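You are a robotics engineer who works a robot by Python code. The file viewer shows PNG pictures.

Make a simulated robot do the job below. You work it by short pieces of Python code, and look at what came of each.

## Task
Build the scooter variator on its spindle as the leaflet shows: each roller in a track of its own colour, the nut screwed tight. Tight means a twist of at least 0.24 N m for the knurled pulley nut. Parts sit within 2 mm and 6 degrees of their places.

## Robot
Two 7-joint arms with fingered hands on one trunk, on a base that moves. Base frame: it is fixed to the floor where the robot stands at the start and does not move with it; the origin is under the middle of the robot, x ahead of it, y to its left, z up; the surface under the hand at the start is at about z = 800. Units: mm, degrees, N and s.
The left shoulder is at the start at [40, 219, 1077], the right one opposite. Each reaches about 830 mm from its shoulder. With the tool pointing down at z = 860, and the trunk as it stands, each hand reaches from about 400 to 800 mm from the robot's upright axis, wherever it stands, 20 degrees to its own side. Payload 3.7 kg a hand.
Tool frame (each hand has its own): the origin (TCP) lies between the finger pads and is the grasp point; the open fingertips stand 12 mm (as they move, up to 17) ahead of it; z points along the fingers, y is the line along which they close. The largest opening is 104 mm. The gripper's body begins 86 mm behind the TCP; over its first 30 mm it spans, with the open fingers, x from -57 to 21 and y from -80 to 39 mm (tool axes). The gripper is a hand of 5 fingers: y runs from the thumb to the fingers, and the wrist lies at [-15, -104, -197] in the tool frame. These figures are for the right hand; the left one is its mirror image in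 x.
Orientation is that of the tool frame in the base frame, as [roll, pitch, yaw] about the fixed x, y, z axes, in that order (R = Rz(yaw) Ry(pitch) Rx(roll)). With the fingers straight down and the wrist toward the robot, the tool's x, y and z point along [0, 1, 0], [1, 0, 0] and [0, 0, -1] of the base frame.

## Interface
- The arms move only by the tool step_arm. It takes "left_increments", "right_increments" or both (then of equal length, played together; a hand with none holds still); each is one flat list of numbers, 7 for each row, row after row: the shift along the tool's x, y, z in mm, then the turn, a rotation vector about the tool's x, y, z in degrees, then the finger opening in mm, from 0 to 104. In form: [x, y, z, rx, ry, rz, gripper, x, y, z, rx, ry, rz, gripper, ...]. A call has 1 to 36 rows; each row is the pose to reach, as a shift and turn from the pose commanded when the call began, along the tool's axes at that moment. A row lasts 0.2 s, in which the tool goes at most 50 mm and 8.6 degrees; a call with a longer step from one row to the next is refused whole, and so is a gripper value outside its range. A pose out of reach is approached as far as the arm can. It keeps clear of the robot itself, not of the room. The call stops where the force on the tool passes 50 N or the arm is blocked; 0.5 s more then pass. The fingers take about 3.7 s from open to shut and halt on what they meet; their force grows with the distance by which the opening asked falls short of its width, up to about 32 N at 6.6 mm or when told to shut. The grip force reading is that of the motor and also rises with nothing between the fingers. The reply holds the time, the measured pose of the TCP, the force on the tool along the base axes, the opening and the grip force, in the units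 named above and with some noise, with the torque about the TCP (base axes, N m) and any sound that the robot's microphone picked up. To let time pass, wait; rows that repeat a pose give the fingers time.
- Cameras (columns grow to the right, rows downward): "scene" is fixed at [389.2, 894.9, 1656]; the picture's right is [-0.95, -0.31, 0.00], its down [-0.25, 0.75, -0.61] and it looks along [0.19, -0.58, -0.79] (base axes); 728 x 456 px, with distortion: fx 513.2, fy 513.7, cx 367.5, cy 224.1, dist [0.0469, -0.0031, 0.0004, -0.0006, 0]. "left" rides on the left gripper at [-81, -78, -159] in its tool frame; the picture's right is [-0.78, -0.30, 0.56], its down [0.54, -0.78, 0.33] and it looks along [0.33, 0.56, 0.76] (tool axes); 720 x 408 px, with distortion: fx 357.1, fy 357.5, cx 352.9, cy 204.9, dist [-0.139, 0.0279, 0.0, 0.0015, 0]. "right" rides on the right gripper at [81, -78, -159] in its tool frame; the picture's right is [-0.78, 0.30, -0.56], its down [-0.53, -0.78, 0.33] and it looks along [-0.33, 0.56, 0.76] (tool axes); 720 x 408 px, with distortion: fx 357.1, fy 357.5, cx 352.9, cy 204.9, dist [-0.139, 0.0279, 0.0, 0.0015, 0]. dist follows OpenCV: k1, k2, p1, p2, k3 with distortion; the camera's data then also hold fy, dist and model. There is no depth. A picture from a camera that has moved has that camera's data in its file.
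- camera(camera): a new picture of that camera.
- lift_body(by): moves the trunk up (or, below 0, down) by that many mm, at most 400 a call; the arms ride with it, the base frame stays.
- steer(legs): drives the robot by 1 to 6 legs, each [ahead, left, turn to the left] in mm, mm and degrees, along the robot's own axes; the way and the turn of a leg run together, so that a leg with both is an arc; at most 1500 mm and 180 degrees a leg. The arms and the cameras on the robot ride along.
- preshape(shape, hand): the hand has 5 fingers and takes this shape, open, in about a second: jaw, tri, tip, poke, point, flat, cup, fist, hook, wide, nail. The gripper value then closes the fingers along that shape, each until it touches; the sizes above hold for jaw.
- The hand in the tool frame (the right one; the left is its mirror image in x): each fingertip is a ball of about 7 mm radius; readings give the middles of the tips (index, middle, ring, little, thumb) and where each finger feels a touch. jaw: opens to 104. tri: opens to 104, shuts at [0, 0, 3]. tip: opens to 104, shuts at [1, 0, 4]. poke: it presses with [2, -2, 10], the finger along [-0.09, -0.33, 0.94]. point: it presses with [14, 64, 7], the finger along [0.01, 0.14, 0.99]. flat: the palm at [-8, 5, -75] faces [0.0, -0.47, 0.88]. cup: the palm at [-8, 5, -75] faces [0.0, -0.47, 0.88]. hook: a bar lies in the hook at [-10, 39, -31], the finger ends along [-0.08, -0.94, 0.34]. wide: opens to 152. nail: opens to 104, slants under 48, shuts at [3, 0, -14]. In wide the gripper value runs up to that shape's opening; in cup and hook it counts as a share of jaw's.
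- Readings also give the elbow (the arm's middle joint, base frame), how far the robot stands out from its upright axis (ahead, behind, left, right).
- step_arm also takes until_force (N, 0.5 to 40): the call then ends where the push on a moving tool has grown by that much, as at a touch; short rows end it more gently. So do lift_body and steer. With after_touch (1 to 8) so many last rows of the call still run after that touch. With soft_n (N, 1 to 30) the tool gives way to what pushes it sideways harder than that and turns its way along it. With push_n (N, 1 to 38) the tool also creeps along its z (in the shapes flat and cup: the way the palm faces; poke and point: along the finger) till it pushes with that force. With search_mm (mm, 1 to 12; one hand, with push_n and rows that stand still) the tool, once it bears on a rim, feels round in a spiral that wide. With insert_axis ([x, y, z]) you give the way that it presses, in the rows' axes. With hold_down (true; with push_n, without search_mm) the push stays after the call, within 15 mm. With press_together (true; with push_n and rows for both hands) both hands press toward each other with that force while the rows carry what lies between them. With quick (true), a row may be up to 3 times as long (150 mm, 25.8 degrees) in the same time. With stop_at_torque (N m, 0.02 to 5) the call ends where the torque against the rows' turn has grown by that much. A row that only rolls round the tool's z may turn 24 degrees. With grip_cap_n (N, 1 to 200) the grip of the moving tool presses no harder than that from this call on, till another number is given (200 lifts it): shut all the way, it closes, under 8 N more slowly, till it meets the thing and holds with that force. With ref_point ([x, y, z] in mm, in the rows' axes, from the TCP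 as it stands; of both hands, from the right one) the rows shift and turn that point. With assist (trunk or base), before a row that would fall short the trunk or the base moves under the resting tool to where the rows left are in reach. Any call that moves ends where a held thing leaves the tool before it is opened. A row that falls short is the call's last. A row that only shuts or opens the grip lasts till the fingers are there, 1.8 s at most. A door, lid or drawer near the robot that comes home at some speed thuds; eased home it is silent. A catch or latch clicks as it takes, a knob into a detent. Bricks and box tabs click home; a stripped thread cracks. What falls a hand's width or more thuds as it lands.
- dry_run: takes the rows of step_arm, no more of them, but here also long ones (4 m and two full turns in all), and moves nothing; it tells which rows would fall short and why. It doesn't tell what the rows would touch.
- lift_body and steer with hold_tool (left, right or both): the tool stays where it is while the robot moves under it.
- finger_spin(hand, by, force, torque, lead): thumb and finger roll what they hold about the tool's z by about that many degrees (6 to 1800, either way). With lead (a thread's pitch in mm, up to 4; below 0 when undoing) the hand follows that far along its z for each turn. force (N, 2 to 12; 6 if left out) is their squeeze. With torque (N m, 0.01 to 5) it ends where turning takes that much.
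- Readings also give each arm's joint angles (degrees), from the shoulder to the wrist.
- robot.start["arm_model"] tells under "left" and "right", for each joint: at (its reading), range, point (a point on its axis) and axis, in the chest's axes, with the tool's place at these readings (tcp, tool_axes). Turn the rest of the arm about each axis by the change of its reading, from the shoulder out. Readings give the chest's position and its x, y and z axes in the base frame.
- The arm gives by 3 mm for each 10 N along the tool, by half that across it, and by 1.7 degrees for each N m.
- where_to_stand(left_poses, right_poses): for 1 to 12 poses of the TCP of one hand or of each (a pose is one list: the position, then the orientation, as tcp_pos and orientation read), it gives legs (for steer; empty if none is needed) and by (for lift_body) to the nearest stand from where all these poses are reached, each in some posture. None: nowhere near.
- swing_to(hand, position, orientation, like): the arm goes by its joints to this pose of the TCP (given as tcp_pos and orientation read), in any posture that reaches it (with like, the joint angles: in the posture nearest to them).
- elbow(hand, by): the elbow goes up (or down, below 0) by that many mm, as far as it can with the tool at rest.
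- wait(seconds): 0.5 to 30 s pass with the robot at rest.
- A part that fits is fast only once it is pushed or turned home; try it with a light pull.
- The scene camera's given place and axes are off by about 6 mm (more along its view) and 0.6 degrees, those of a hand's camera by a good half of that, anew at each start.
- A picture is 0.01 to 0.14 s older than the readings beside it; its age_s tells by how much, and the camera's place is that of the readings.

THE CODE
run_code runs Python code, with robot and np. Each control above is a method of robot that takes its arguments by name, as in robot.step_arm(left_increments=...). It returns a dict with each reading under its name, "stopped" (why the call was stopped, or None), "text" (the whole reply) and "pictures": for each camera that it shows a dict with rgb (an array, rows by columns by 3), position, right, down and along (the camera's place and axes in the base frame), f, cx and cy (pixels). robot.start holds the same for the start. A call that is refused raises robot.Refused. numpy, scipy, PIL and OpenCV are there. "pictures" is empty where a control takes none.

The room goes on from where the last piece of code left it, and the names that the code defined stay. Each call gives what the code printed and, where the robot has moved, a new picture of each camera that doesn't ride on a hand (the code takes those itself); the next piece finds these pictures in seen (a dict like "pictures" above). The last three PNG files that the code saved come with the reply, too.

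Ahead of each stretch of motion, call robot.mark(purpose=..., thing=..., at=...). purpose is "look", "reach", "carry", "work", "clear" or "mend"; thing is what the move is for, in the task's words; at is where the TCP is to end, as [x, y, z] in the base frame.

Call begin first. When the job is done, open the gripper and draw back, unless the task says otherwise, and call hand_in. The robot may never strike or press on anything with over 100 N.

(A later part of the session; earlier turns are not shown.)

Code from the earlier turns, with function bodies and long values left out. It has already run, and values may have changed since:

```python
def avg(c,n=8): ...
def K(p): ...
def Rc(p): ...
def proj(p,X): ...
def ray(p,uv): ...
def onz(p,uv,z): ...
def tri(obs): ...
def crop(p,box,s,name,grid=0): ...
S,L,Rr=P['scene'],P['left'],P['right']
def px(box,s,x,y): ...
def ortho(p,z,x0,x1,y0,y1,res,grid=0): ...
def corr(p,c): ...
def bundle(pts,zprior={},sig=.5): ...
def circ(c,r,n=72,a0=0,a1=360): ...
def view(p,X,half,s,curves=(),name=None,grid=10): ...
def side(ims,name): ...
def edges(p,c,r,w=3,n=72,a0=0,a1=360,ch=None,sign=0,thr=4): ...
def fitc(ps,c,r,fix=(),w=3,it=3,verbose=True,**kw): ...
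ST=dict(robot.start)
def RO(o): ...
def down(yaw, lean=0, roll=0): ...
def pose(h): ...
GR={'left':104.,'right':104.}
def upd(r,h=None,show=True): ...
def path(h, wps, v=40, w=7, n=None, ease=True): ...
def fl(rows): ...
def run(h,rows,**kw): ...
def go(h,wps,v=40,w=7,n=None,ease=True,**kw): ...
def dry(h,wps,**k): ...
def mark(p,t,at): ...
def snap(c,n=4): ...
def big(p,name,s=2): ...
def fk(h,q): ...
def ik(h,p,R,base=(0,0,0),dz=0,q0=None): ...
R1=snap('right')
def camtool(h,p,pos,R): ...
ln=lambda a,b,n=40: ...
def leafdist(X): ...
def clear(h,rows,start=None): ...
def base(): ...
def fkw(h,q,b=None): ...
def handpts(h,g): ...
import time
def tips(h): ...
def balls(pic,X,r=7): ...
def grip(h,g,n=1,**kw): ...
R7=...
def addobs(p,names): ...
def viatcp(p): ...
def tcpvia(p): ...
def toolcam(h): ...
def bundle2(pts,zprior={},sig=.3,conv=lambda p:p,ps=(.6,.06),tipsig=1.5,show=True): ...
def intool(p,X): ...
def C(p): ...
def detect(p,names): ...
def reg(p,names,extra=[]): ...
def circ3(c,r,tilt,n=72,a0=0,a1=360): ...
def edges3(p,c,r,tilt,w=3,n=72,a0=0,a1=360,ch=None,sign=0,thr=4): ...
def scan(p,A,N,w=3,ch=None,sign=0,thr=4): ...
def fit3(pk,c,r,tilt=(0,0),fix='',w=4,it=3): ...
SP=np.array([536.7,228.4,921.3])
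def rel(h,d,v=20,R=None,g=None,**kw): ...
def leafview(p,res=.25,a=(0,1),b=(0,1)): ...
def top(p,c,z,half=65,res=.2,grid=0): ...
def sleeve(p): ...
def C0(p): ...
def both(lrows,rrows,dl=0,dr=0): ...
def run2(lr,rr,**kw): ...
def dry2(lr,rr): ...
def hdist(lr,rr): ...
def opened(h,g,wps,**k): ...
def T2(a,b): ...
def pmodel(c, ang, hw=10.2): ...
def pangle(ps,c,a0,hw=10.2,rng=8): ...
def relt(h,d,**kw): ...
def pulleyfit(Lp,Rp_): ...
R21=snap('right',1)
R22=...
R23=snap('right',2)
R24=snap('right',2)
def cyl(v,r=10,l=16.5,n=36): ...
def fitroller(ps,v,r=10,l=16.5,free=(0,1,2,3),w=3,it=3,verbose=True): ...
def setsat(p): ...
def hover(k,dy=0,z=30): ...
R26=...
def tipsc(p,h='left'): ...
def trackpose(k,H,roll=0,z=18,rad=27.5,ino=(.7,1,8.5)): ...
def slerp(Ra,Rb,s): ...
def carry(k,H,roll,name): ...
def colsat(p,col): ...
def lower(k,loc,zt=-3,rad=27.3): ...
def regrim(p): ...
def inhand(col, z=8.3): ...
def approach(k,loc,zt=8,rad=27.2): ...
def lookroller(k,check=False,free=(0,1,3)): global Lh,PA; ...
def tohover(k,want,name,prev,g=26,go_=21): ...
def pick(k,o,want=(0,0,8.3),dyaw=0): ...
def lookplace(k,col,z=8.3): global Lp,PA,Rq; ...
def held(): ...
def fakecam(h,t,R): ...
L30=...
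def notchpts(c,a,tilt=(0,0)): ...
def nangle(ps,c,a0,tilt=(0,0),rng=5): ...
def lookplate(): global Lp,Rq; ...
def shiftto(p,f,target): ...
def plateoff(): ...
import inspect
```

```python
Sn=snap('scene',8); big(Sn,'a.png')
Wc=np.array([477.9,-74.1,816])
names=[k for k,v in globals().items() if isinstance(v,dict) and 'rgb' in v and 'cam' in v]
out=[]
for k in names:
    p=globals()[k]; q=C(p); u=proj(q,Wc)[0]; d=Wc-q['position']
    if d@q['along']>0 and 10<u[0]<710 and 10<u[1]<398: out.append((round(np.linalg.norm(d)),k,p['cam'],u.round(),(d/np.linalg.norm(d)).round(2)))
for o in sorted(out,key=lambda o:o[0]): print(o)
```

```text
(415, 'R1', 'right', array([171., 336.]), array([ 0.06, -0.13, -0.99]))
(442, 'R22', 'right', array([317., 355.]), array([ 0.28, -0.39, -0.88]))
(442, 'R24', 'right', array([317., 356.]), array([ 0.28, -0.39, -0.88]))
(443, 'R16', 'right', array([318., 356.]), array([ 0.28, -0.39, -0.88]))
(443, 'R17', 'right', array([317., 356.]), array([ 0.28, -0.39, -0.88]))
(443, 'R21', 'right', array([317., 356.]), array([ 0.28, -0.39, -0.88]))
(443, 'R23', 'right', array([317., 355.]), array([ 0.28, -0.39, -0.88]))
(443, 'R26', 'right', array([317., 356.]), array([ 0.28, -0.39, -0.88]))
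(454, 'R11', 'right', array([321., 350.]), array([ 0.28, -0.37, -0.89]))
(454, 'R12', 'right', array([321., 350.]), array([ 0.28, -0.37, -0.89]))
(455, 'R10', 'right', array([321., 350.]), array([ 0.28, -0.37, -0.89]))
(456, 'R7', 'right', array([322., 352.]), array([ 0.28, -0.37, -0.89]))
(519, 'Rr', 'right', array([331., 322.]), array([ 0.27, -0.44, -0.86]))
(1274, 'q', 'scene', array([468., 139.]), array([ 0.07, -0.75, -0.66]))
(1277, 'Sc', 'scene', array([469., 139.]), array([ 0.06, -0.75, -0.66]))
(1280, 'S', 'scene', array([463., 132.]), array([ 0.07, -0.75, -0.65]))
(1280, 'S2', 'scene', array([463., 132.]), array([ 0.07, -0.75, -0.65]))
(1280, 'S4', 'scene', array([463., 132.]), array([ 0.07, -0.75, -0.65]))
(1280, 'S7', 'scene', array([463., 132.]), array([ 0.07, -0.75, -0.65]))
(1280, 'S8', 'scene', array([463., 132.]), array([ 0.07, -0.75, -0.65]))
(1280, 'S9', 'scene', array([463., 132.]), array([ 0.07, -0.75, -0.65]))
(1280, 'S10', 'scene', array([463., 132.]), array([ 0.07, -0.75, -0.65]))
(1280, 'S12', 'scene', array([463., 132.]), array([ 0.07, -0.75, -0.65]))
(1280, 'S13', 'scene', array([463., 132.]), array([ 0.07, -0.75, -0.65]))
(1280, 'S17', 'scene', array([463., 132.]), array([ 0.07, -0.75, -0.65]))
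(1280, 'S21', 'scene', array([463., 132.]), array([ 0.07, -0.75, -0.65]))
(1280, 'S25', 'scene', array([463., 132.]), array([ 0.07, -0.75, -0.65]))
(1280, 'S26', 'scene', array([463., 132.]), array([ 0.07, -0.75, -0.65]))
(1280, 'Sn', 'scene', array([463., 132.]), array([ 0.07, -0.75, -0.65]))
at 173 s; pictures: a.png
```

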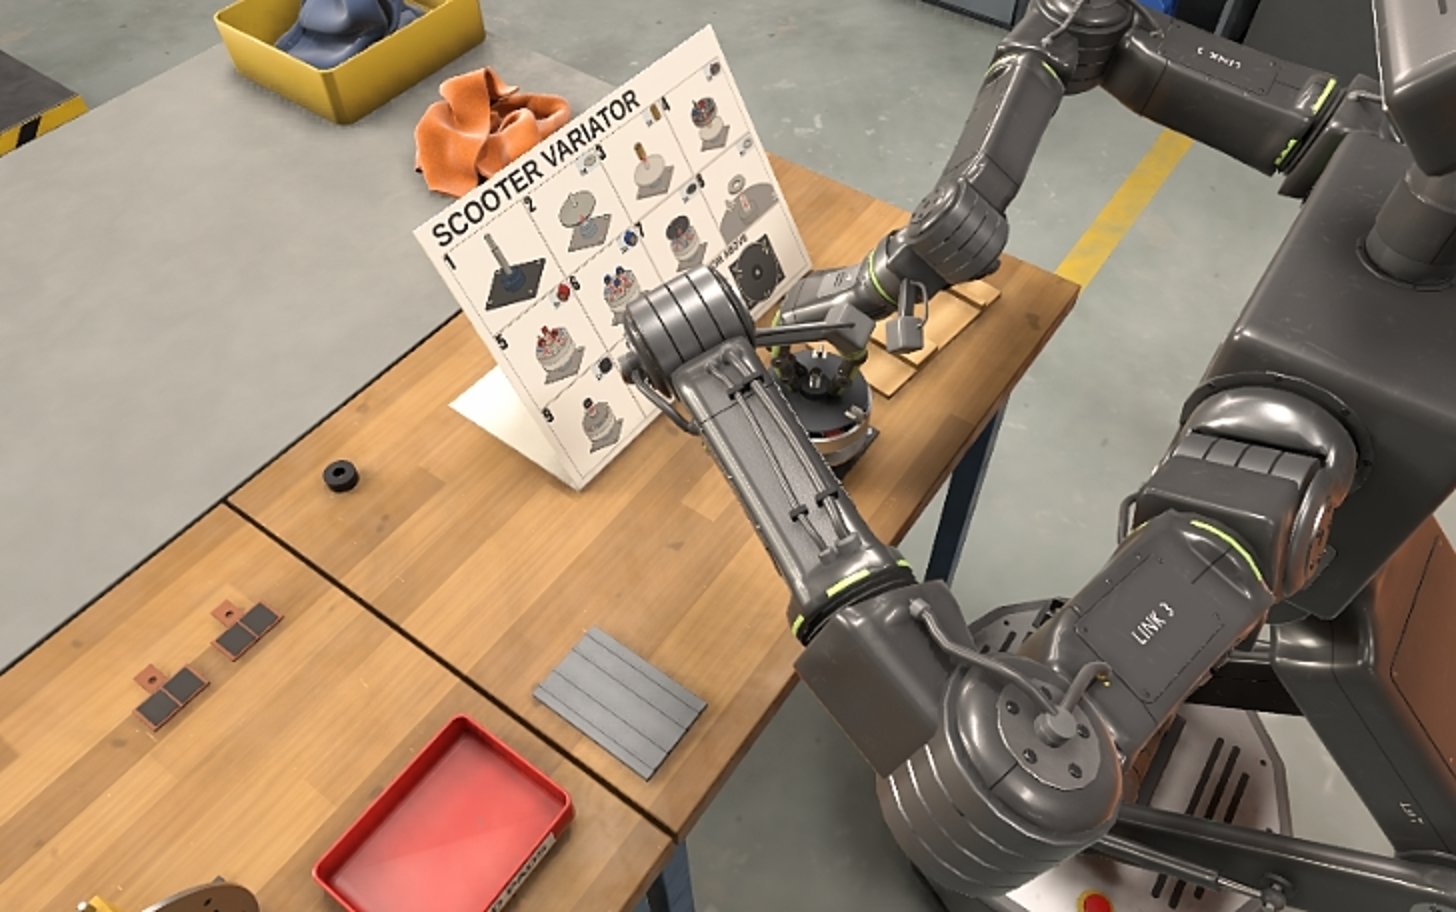

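```python
Rav=dict(R22); Rav['rgb']=np.mean([p['rgb'].astype(float) for p in (R22,R24,R21,R23,R26)],0).astype(np.uint8)
side([view(R1,Wc,30,10),view(Rav,Wc,30,10),view(S,Wc,15,20)],'a.png')
```

```text
None right box (np.int64(141), np.int64(306)) s 10
None right box (np.int64(287), np.int64(325)) s 10
None scene box (np.int64(448), np.int64(117)) s 20
at 173 s; pictures: a.png
```

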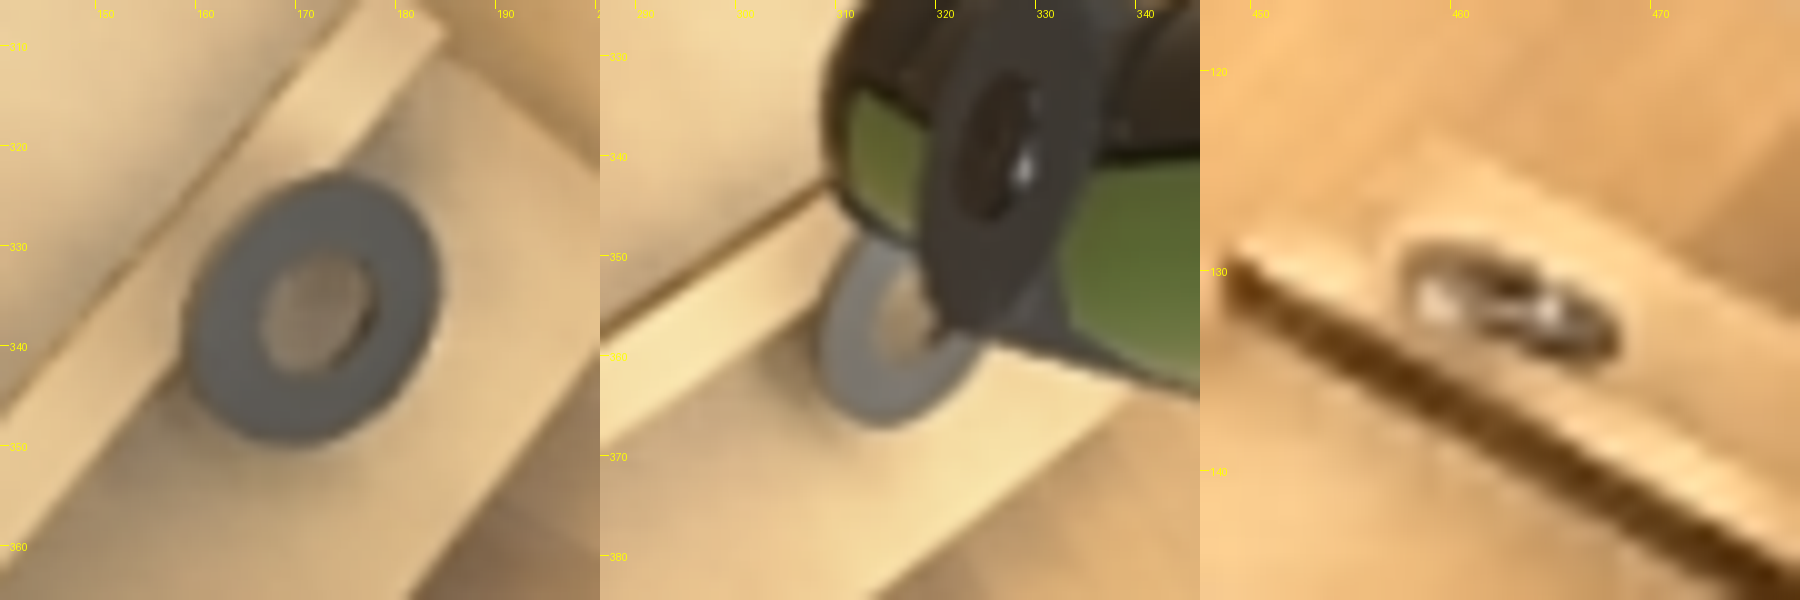

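```python
t0=25*np.array([np.cos(np.radians(-22)),np.sin(np.radians(-22))])
v1=fit3([(R1,dict(sign=1))],Wc,14,t0,fix='z')
v2=fit3([(R1,dict(sign=1)),(Rr,dict(sign=1))],Wc,14,t0)
for v in (v1,v2): print(np.hypot(*v[4:]),np.degrees(np.arctan2(v[5],v[4])))
cv=[circ3(v2[:3],v2[3],v2[4:]),circ3(v2[:3],6.5,v2[4:])]
side([view(R1,Wc,24,10,cv),view(Rr,Wc,24,10,cv),view(R7,Wc,24,10,cv),view(S,Wc,12,20,cv)],'a.png')
big(R1,'b.png')
```

```text
fit3 [477.52 -74.84 816.    14.13  21.47 -11.57] [71] 0.1
fit3 [478.49 -74.8  813.17  13.82  19.78 -16.62] [70, 71] 0.41
24.392535394994994 -28.315891166103707
25.84021630078359 -40.03432585918707
None right box (np.int64(147), np.int64(312)) s 10
None right box (np.int64(307), np.int64(298)) s 10
None right box (np.int64(298), np.int64(328)) s 10
None scene box (np.int64(451), np.int64(120)) s 20
at 173 s; pictures: a.png, b.png
```

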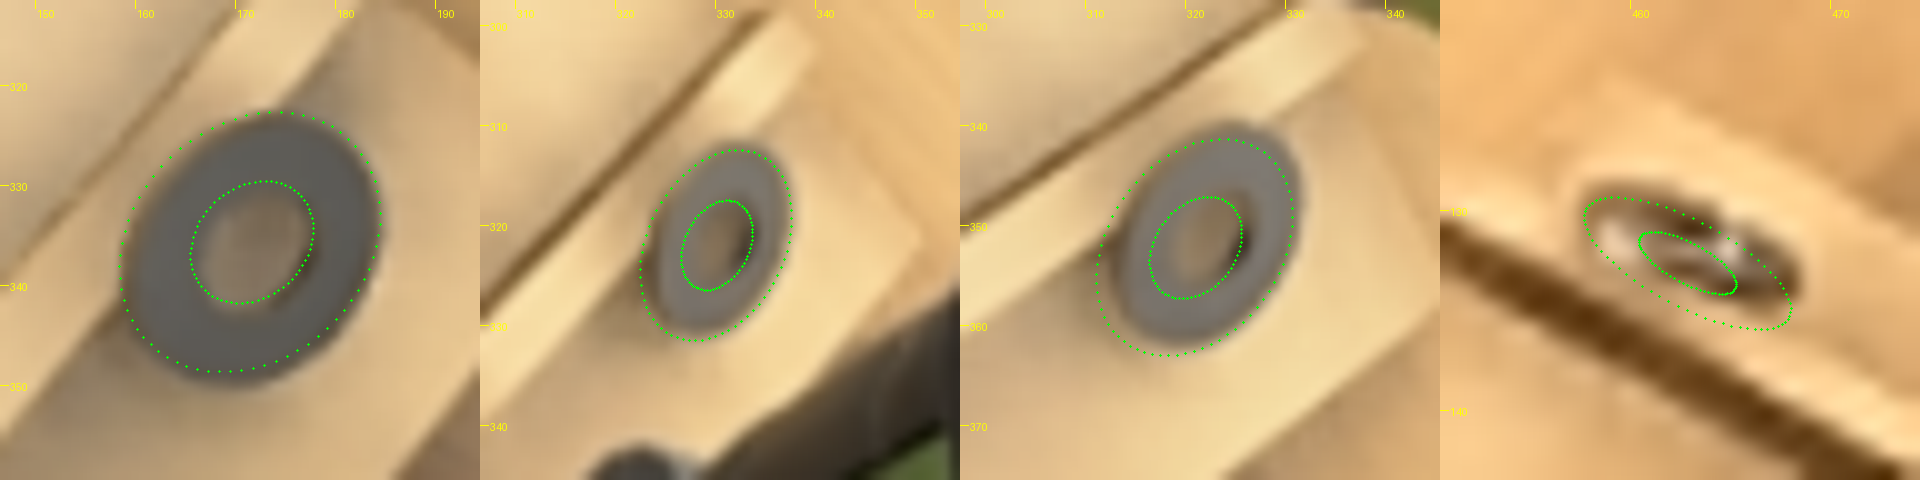

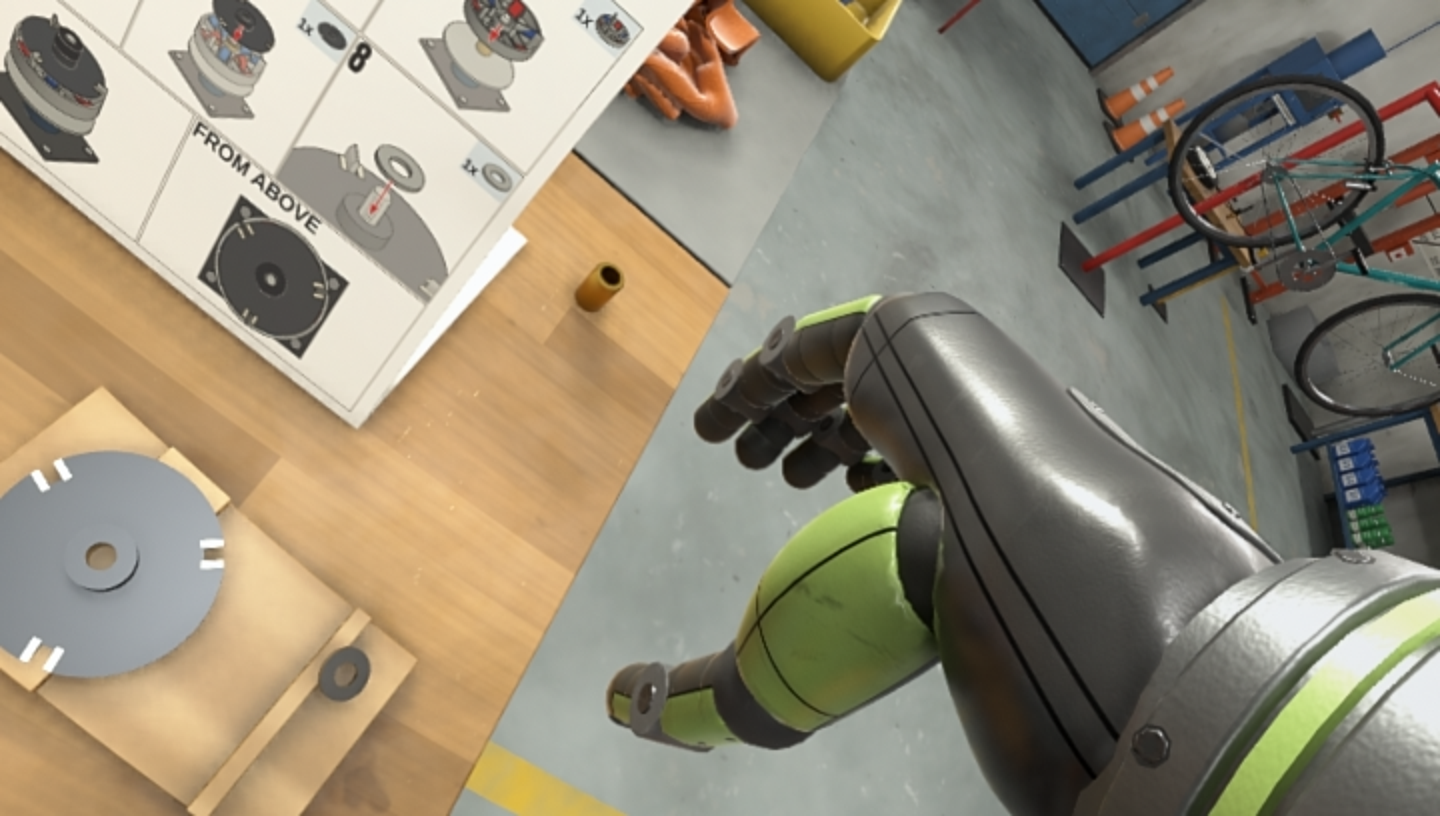

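```python
print(ST['right_width'],ST['right_ft_force'])
Rw=down(67,0,27); nw=-Rw.apply([0,0,1]); print(nw.round(3))
hov=Wc+nw*60
p0,R0=pose('right')
g0=GR['right']; GR['right']=48
rows=path('right',[(p0+[0,0,45],R0,48),([505,130,965],slerp(R0,Rw,.3),52),(Wc+nw*60+[0,25,45],slerp(R0,Rw,.9),60),(hov,Rw,60)],v=40)
GR['right']=g0
print(len(rows),clear('right',rows)); print(robot.dry_run(right_increments=fl(rows))['text'])
print(ik('right',Wc+nw*3.5,Rw,base(),q0=np.array(ST['right_joints'])) if 'right_joints' in ST else [k for k in ST])
```

```text
22.1 [-0.3, 0.5, -2.0]
[-0.177 -0.418  0.891]
13 [151. 164. 168. 170. 169. 165. 158. 153. 147. 142. 140. 135. 132.]
every row is in reach
right fingertips at the last pose, as now bent (base frame): [[484.0, -97.0, 868.0], [476.0, -112.0, 861.0], [440.0, -146.0, 915.0], [434.0, -157.0, 914.0], [447.0, -89.0, 866.0]]
['stopped', 'text', 'clock', 'left_tcp_pos', 'left_orientation', 'left_ft_force', 'left_ft_torque', 'left_width', 'left_grasp_force', 'left_shape', 'left_fingertips', 'left_joint angles', 'left_elbow', 'right_tcp_pos', 'right_orientation', 'right_ft_force', 'right_ft_torque', 'right_width', 'right_grasp_force', 'right_shape', 'right_fingertips', 'right_joint angles', 'right_elbow', 'trunk travel left (down, up)', 'robot x, y, heading', 'stands out', 'chest position', 'chest axes', 'pictures', 'arm_model', "right joints allow a turn about the tool's z of", 'left_mean force', 'right_mean force', 'right_touch', "left joints allow a turn about the tool's z of", 'left_touch', 'stopped in row 10 (left hand)', 'stopped in row 13 (left hand)', 'stopped in row 4 (left hand)', 'stopped in row 5 (left hand)', 'stopped in row 8 (right hand)', 'stopped in row 11 (right hand)']
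at 173 s; pictures: scene
```

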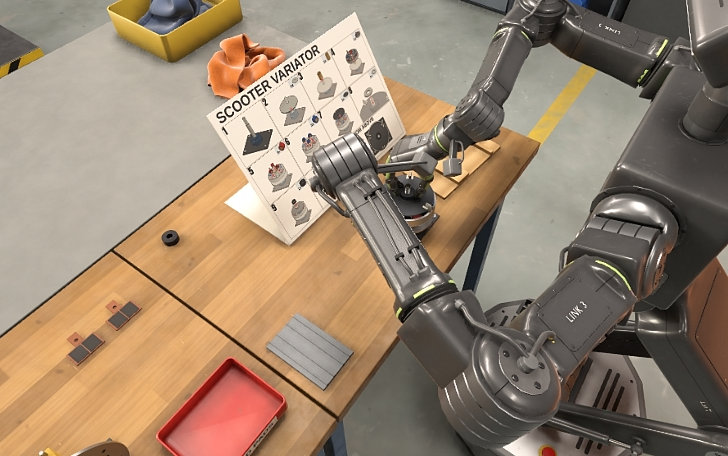

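```python
mark('clear','ramp plate',p0+[0,0,45])
grip('right',38)
mark('reach','washer',hov)
p0,R0=pose('right')
go('right',[(p0+[0,0,45],R0,48),([505,130,965],slerp(R0,Rw,.3),60),(Wc+nw*60+[0,25,45],slerp(R0,Rw,.9),80),(hov,Rw,90)],v=40)
upd(robot.preshape(shape='tip',hand='right'),'right'); GR['right']=ST['right_width']
R31=snap('right',6); L31=snap('left',6); big(R31,'a.png'); big(L31,'b.png')
print(ST['right_fingertips'],ST['right_joint angles'])
```

```text
right pos [538.2, 228.1, 905.6] ori [-179.9, -0.1, 91.2] F [0.5, 0.2, 1.9] T [0.07, 0.02, 0.04] w 40.6 g 4.3
  t 173.9 stopped None {'left_mean force': [0.15, -0.23, 0.09], 'right_mean force': [0.17, -0.04, 0.94], 'right_touch': [[13.2, 28.5, 12.3], None, None, None, [3.6, -33.2, 12.4]], "right joints allow a turn about the tool's z of": [70.0, -60.0]}
right pos [465.8, -99.9, 870.0] ori [179.7, -26.9, 67.0] F [-0.3, 0.8, -0.3] T [-0.01, 0.0, 0.01] w 91.2 g 0.0
  t 177.6 stopped None {"right joints allow a turn about the tool's z of": [310.0, -30.0]}
right pos [465.7, -100.0, 870.0] ori [179.7, -26.9, 66.9] F [0.5, -0.1, 0.3] T [0.0, 0.02, 0.0] w 98.3 g 0.2
  t 178.5 stopped None {}
[[0.1, 58.2, 2.8], [-9.2, -3.0, -42.1], [-24.6, -6.8, -56.3], [-35.4, -9.0, -61.4], [-0.1, -60.3, 1.2]] [79.3, 73.5, -86.7, 131.5, -127.2, 51.5, -94.4]
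at 179 s; pictures: scene, a.png, b.png
```

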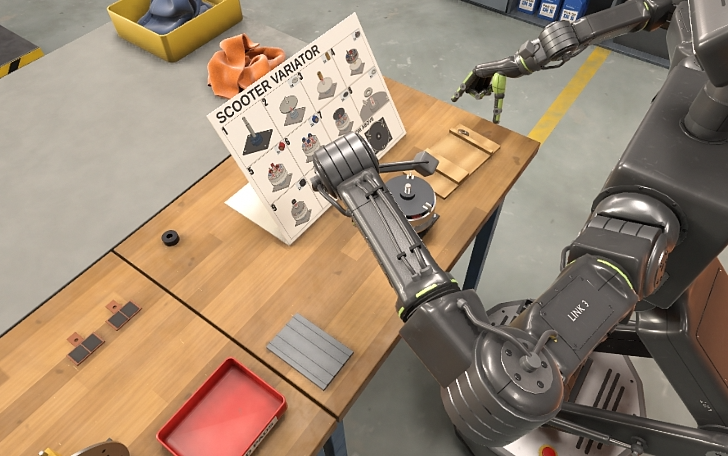

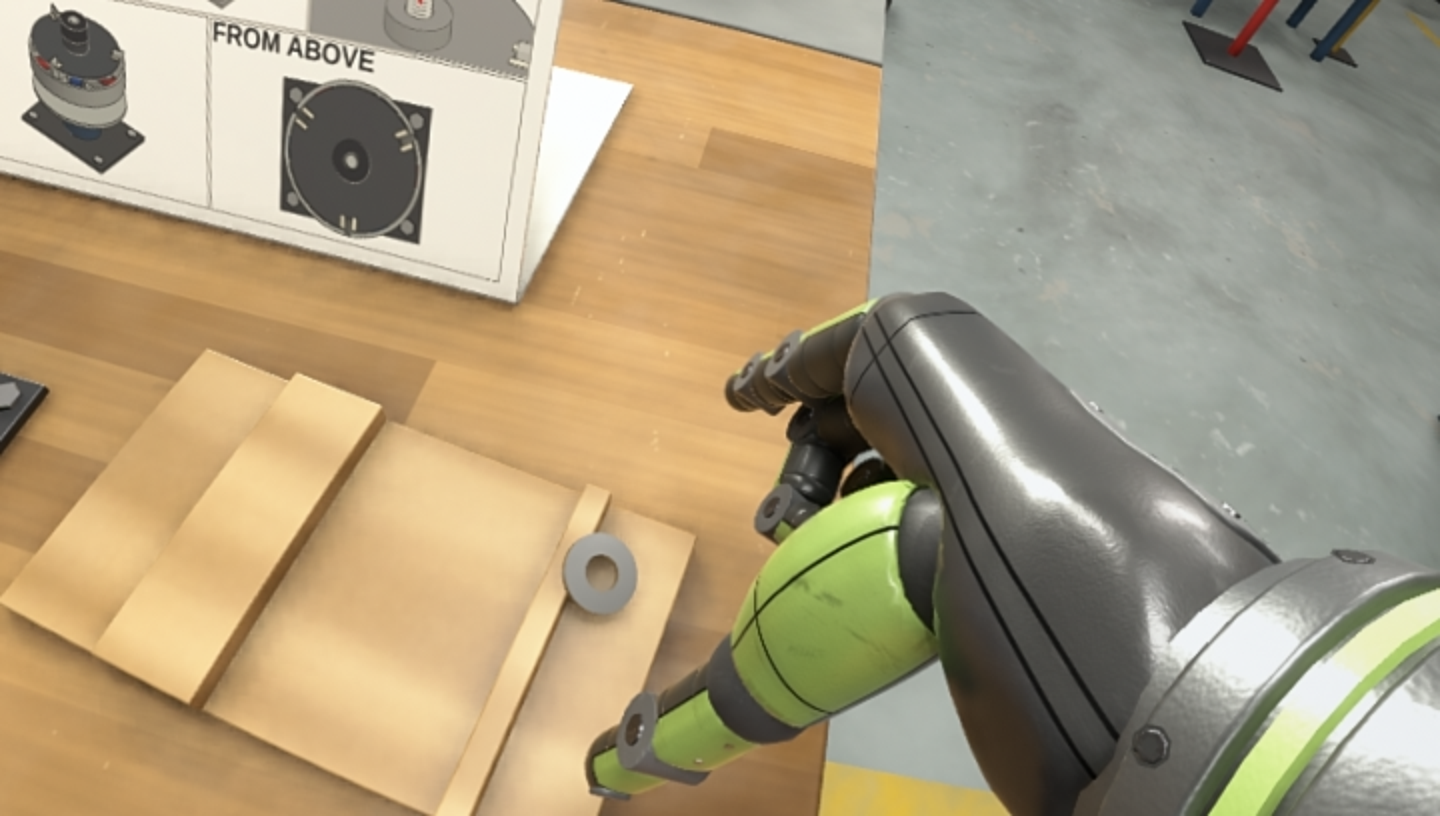

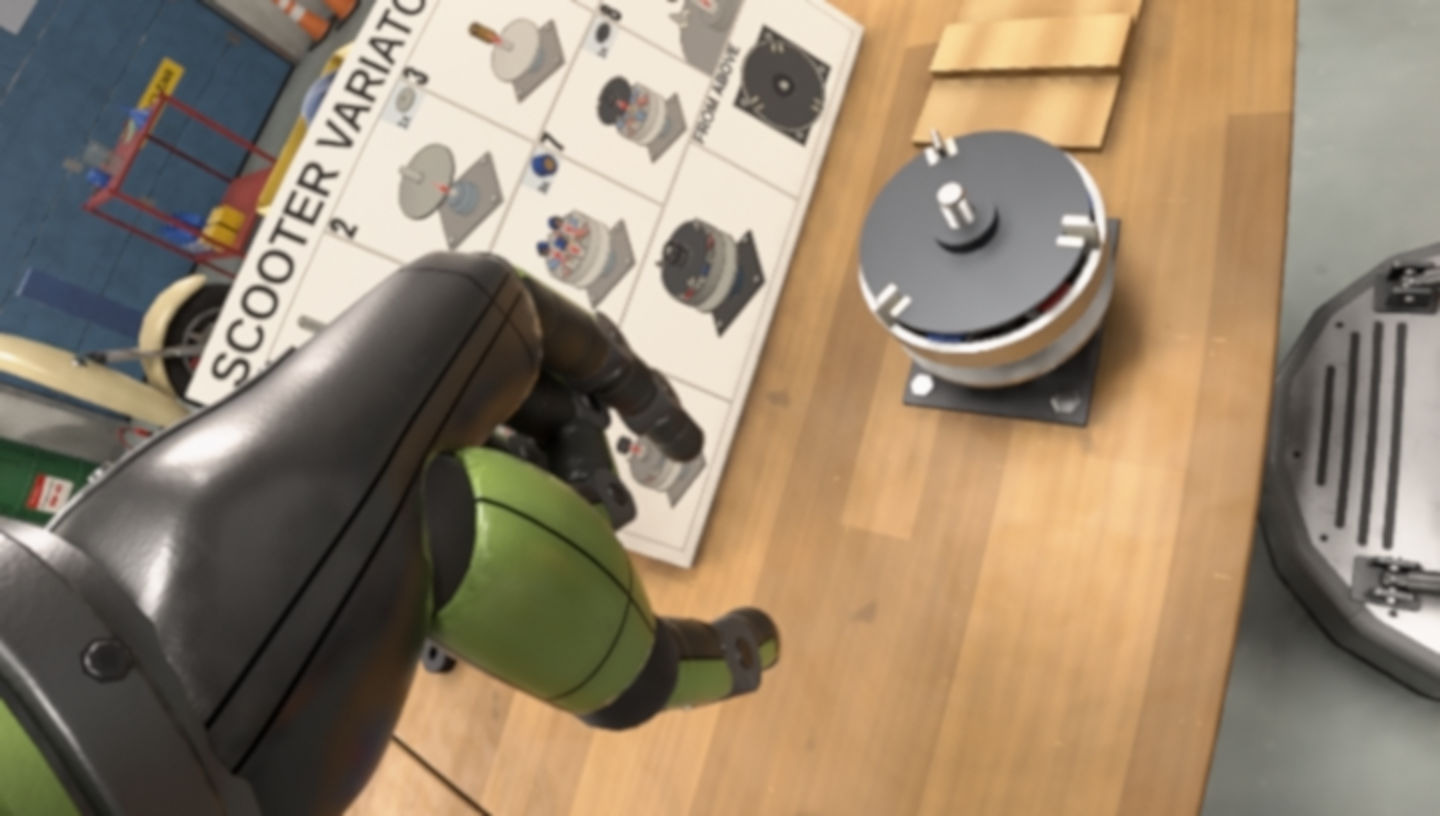

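```python
S31=snap('scene',8)
reg(L31,['b1','b2','b3','b4']) if False else None
L31['d']=L30.get('d',0); print(L31['d'])
vh=fit3([(L31,dict(sign=0))],[537,228.2,903.5],14,(0,0),fix='rab',w=2)
side([view(L31,[537,228,893],75,6,[circ([537,228.2,903.5],14),circ([537,228.2,893.5],55),circ(SP,5)]),view(S31,[537,228,893],45,10,[circ([537,228.2,903.5],14),circ([537,228.2,893.5],55)])],'b.png')
v3=fit3([(R31,dict(sign=1))],Wc,14,t0,fix='r')
v4=fit3([(R31,dict(sign=1)),(R1,dict(sign=1))],Wc,14,t0)
v5=fit3([(R31,dict(sign=1)),(R7,dict(sign=1))],Wc,14,t0)
for v in (v3,v4,v5): print(np.hypot(*v[4:]),np.degrees(np.arctan2(v[5],v[4])))
cv=[circ3(v5[:3],v5[3],v5[4:]),circ3(v5[:3],6.5,v5[4:])]
side([view(R31,Wc,36,10,cv),view(R7,Wc,24,10,cv),view(S31,Wc,12,20,cv)],'a.png')
```

```text
[0. 0. 0. 0. 0. 0.]
fit3 [538.93 224.39 894.08  14.     0.     0.  ] [40] 0.16
None left box (np.int64(409), np.int64(37)) s 6
None scene box (np.int64(362), np.int64(149)) s 10
fit3 [467.26 -72.43 844.48  14.    32.65 -20.38] [61] 0.24
fit3 [477.06 -73.83 822.46  13.93  21.45 -11.67] [52, 71] 0.24
fit3 [479.22 -73.65 816.99  14.22  21.22 -12.89] [54, 71] 0.2
38.490821386516984 -31.975436048299525
24.42043049923557 -28.535781628701333
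24.830377918718487 -31.283198252711404
None right box (np.int64(265), np.int64(252)) s 10
None right box (np.int64(298), np.int64(328)) s 10
None scene box (np.int64(451), np.int64(120)) s 20
at 179 s; pictures: b.png, a.png
```

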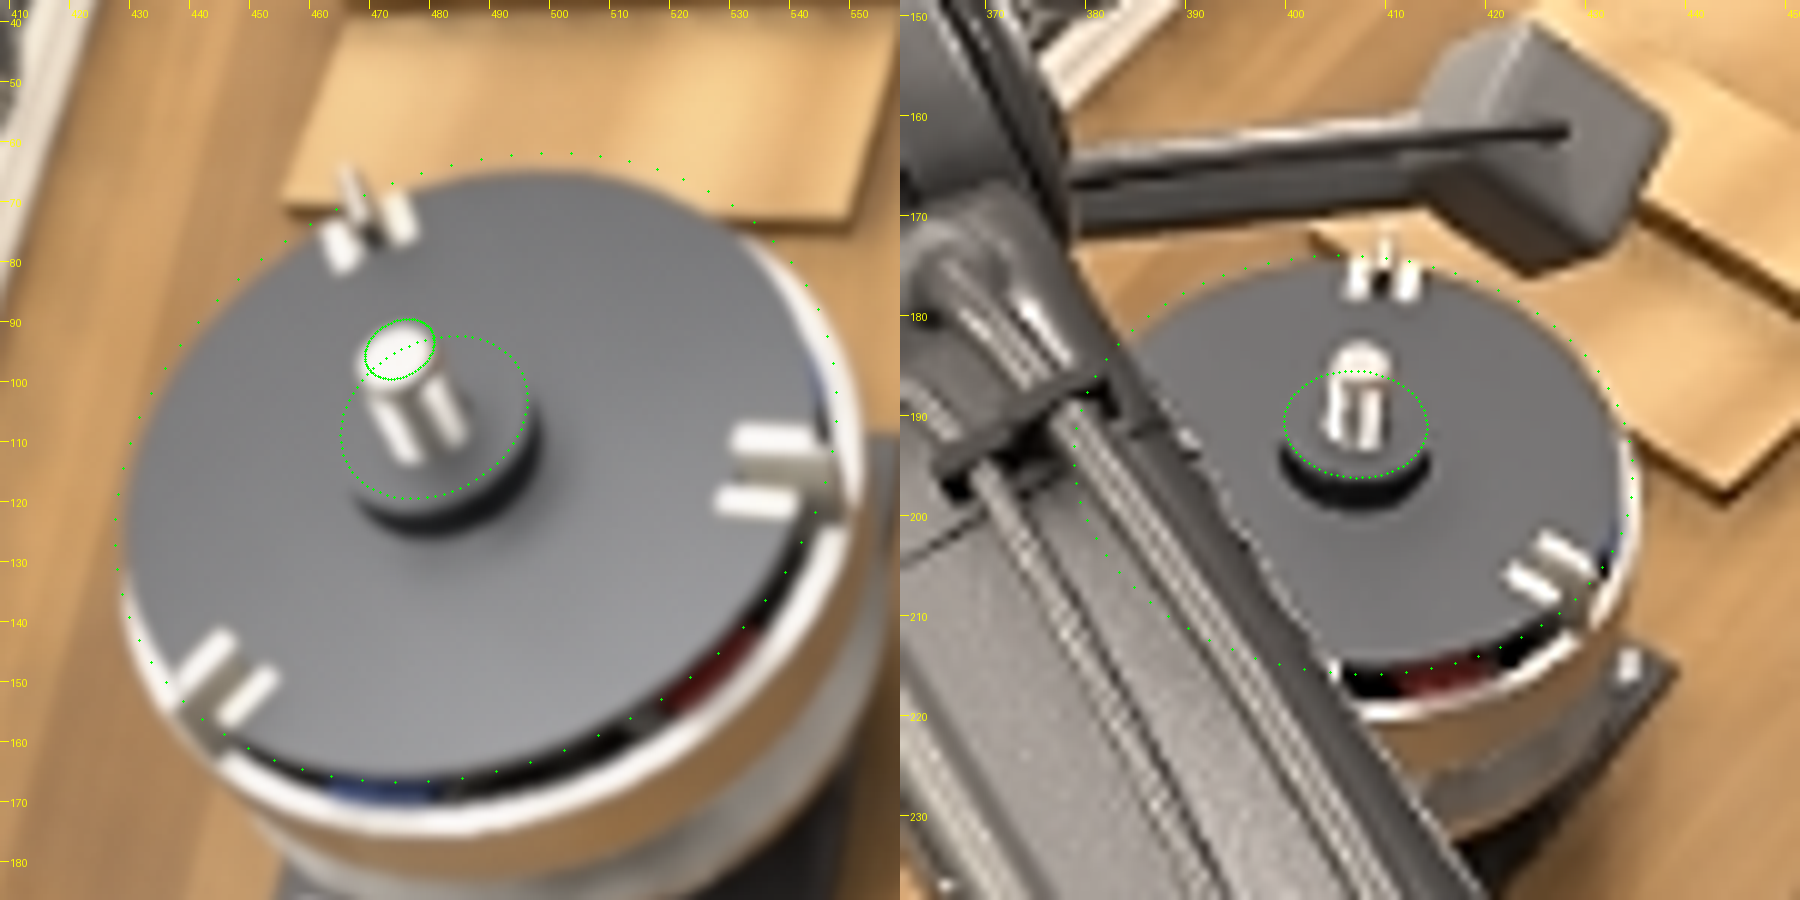

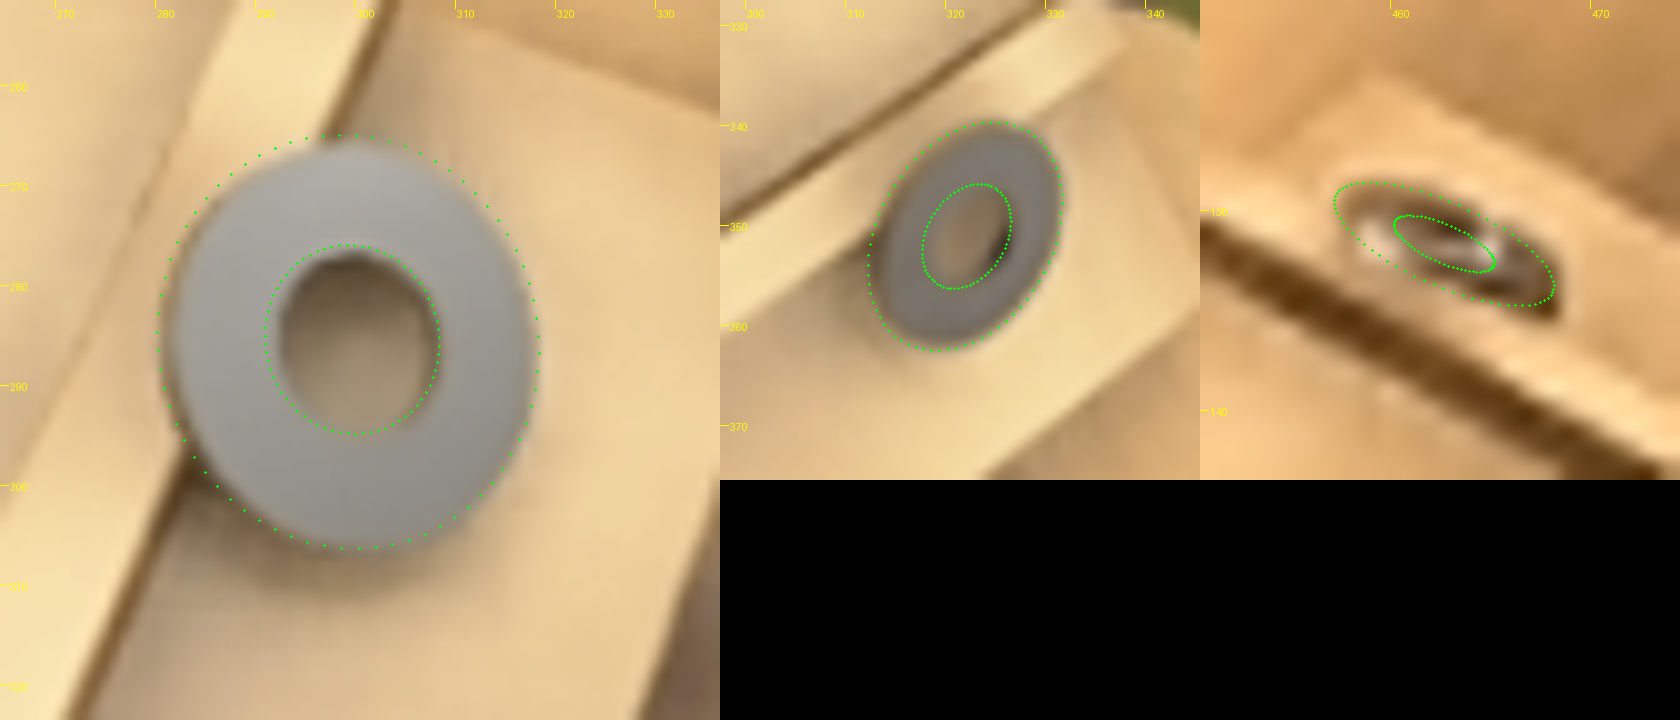

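```python
kw=dict(ch=[1,0,-1],sign=1)
va=fit3([(R31,kw),(R7,kw),(R1,kw)],[478.5,-74,816],13.5,t0)
vb=fit3([(R31,kw),(R7,kw)],[478.5,-74,816],13.5,t0)
vc=fit3([(R31,kw)],[478.5,-74,816],13.5,t0,fix='z')
vd=fit3([(R7,kw)],[478.5,-74,816],13.5,t0,fix='z')
ve=fit3([(R1,kw)],[478.5,-74,816],13.5,t0,fix='z')
for v in (va,vb,vc,vd,ve): print(np.hypot(*v[4:]),np.degrees(np.arctan2(v[5],v[4])))
v=vc
cv=[circ3(v[:3],v[3],v[4:]),circ3(v[:3],6.5,v[4:])]
side([view(R31,Wc,36,10,cv),view(R7,Wc,24,10,cv),view(S31,Wc,12,20,cv)],'a.png')
```

```text
fit3 [478.54 -74.06 818.01  13.89  24.47 -11.91] [72, 72, 72] 0.33
fit3 [478.85 -74.05 817.61  13.91  24.55 -12.93] [72, 72] 0.23
fit3 [479.18 -74.11 816.    14.05  24.53 -11.55] [72] 0.07
fit3 [479.93 -74.9  816.    13.85  24.45 -11.65] [72] 0.02
fit3 [477.47 -75.35 816.    13.96  25.51 -11.13] [72] 0.09
27.212817120447596 -25.96183212239551
27.747461381113077 -27.764277518607074
27.113262563273157 -25.208094389894782
27.087659194609483 -25.47895944142111
27.83257251082347 -23.563244662794826
None right box (np.int64(265), np.int64(252)) s 10
None right box (np.int64(298), np.int64(328)) s 10
None scene box (np.int64(451), np.int64(120)) s 20
at 179 s; pictures: a.png
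```

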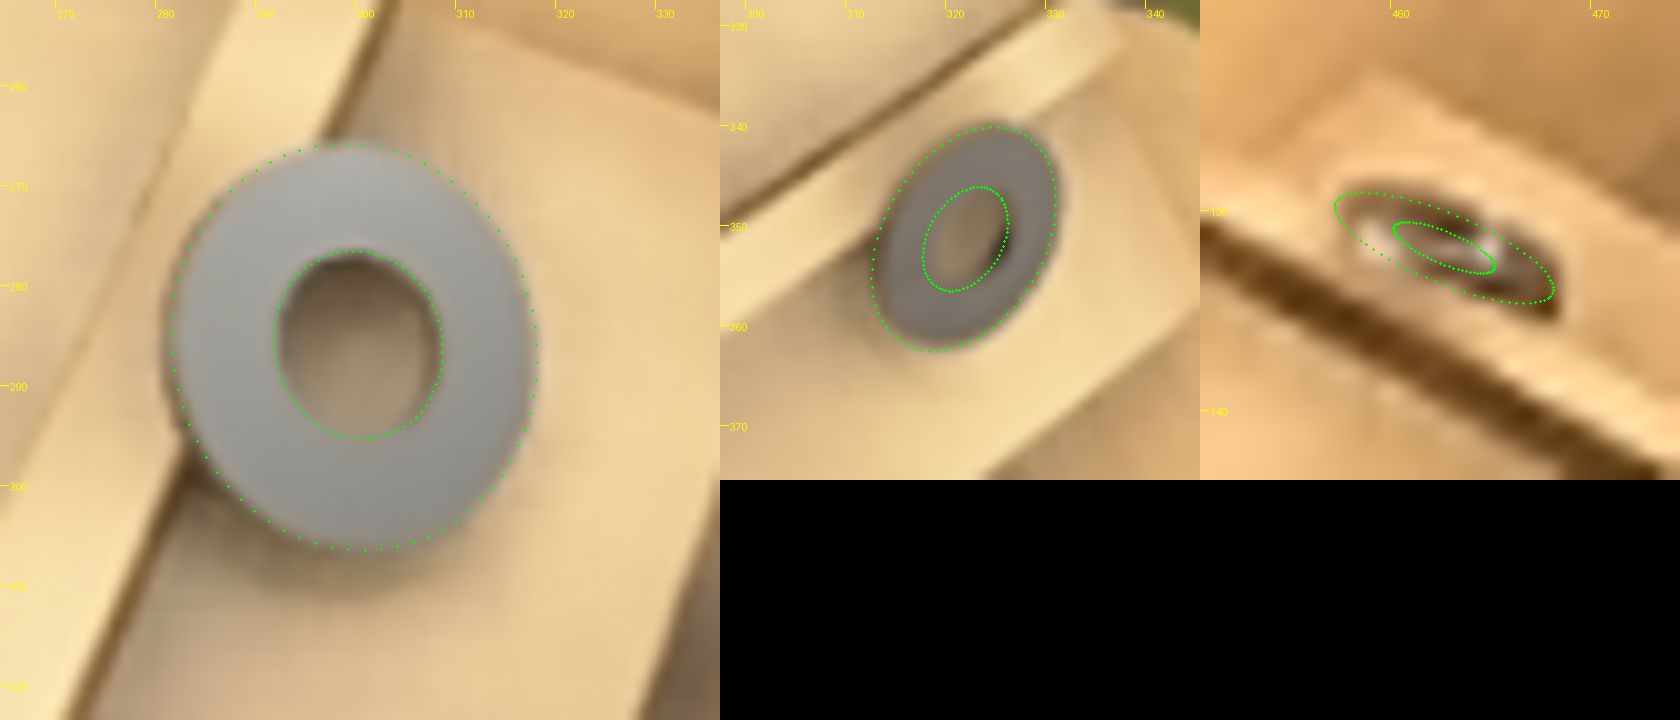

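```python
Wt=np.array([479.0,-74.1,816.3]); Rw=down(65,0,27); nw=-Rw.apply([0,0,1])
tg=Wt+nw*3.0
mark('reach','washer',tg)
go('right',[(tg+nw*14,Rw,40)],n=9,grip_cap_n=6)
R32=snap('right',6); kw=dict(ch=[1,0,-1],sign=1)
vc=fit3([(R32,kw)],Wt,14,vc[4:],fix='z')
print(intool(R32,vc[:3]),ST['right_fingertips'])
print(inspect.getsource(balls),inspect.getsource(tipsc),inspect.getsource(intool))
view(R32,Wt,90,5,[circ3(vc[:3],vc[3],vc[4:])],'a.png')
```

```text
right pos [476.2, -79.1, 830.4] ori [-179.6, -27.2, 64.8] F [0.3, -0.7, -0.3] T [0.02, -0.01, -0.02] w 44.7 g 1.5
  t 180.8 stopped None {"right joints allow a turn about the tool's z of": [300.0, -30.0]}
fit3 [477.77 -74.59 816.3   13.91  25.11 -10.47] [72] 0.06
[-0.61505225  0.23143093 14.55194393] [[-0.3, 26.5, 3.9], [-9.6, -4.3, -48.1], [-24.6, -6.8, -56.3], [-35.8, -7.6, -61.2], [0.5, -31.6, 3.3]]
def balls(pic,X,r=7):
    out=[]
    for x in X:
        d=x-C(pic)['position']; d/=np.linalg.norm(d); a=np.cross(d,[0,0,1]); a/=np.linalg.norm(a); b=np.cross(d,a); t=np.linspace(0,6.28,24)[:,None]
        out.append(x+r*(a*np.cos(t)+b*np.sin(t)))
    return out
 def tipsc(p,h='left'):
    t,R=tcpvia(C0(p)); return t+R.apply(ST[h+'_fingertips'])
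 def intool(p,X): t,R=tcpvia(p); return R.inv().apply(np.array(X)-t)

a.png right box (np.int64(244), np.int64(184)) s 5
at 181 s; pictures: scene, a.png
```

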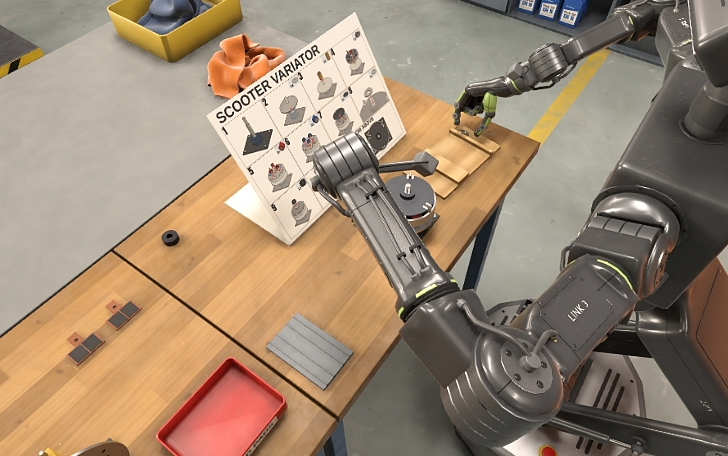

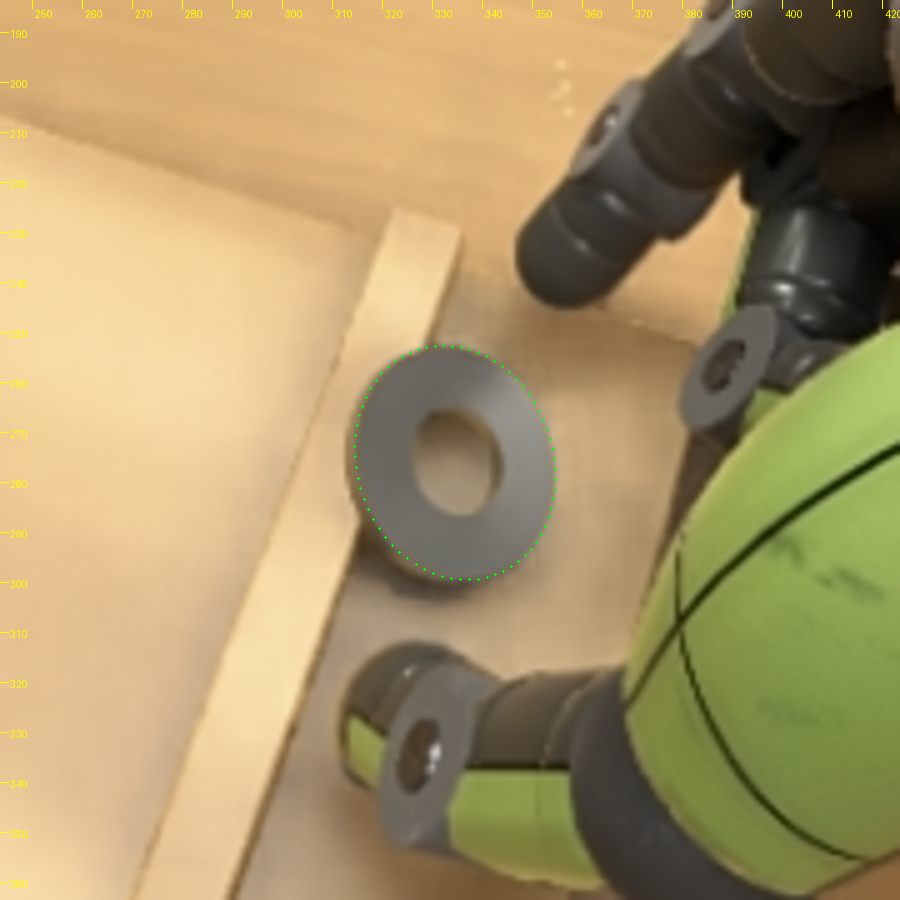

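```python
relt('right',[-0.8,1.2,12.0],v=5,g=36,until_force=3)
R33=snap('right',6)
vc=fit3([(R33,dict(kw,a0=20,a1=110)),(R33,dict(kw,a0=200,a1=300))],vc[:3],14,vc[4:],fix='zab')
print(intool(R33,vc[:3]),ST['right_fingertips'])
view(R33,Wt,70,6,[circ3(vc[:3],vc[3],vc[4:])]+balls(R33,tipsc(R33,'right')[[0,4]]),'a.png')
```

```text
right pos [478.8, -76.1, 821.2] ori [-179.7, -27.2, 64.9] F [-0.9, -0.4, 1.4] T [-0.02, -0.01, -0.02] w 34.8 g 0.0
  t 182.3 stopped stopped in row 4 (right hand): the force on the tool changed by as much as was asked; the commanded pose now lies on the row's line, as far along as the tool got {'right_touch': [[-4.9, 26.4, 11.0], None, None, None, None], "right joints allow a turn about the tool's z of": [300.0, -30.0], 'stopped in row 4 (right hand)': "the force on the tool changed by as much as was asked; the commanded pose now lies on the row's line, as far along as the tool got"}
fit3 [478.24 -73.98 816.3   13.97  25.11 -10.47] [72, 72] 0.05
[-0.07634907 -0.29303155  5.24903411] [[0.4, 25.1, 4.5], [-9.6, -4.3, -48.1], [-24.6, -6.8, -56.3], [-36.9, -7.3, -61.7], [0.4, -25.3, 3.0]]
a.png right box (np.int64(273), np.int64(202)) s 6
at 182 s; pictures: scene, a.png
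```

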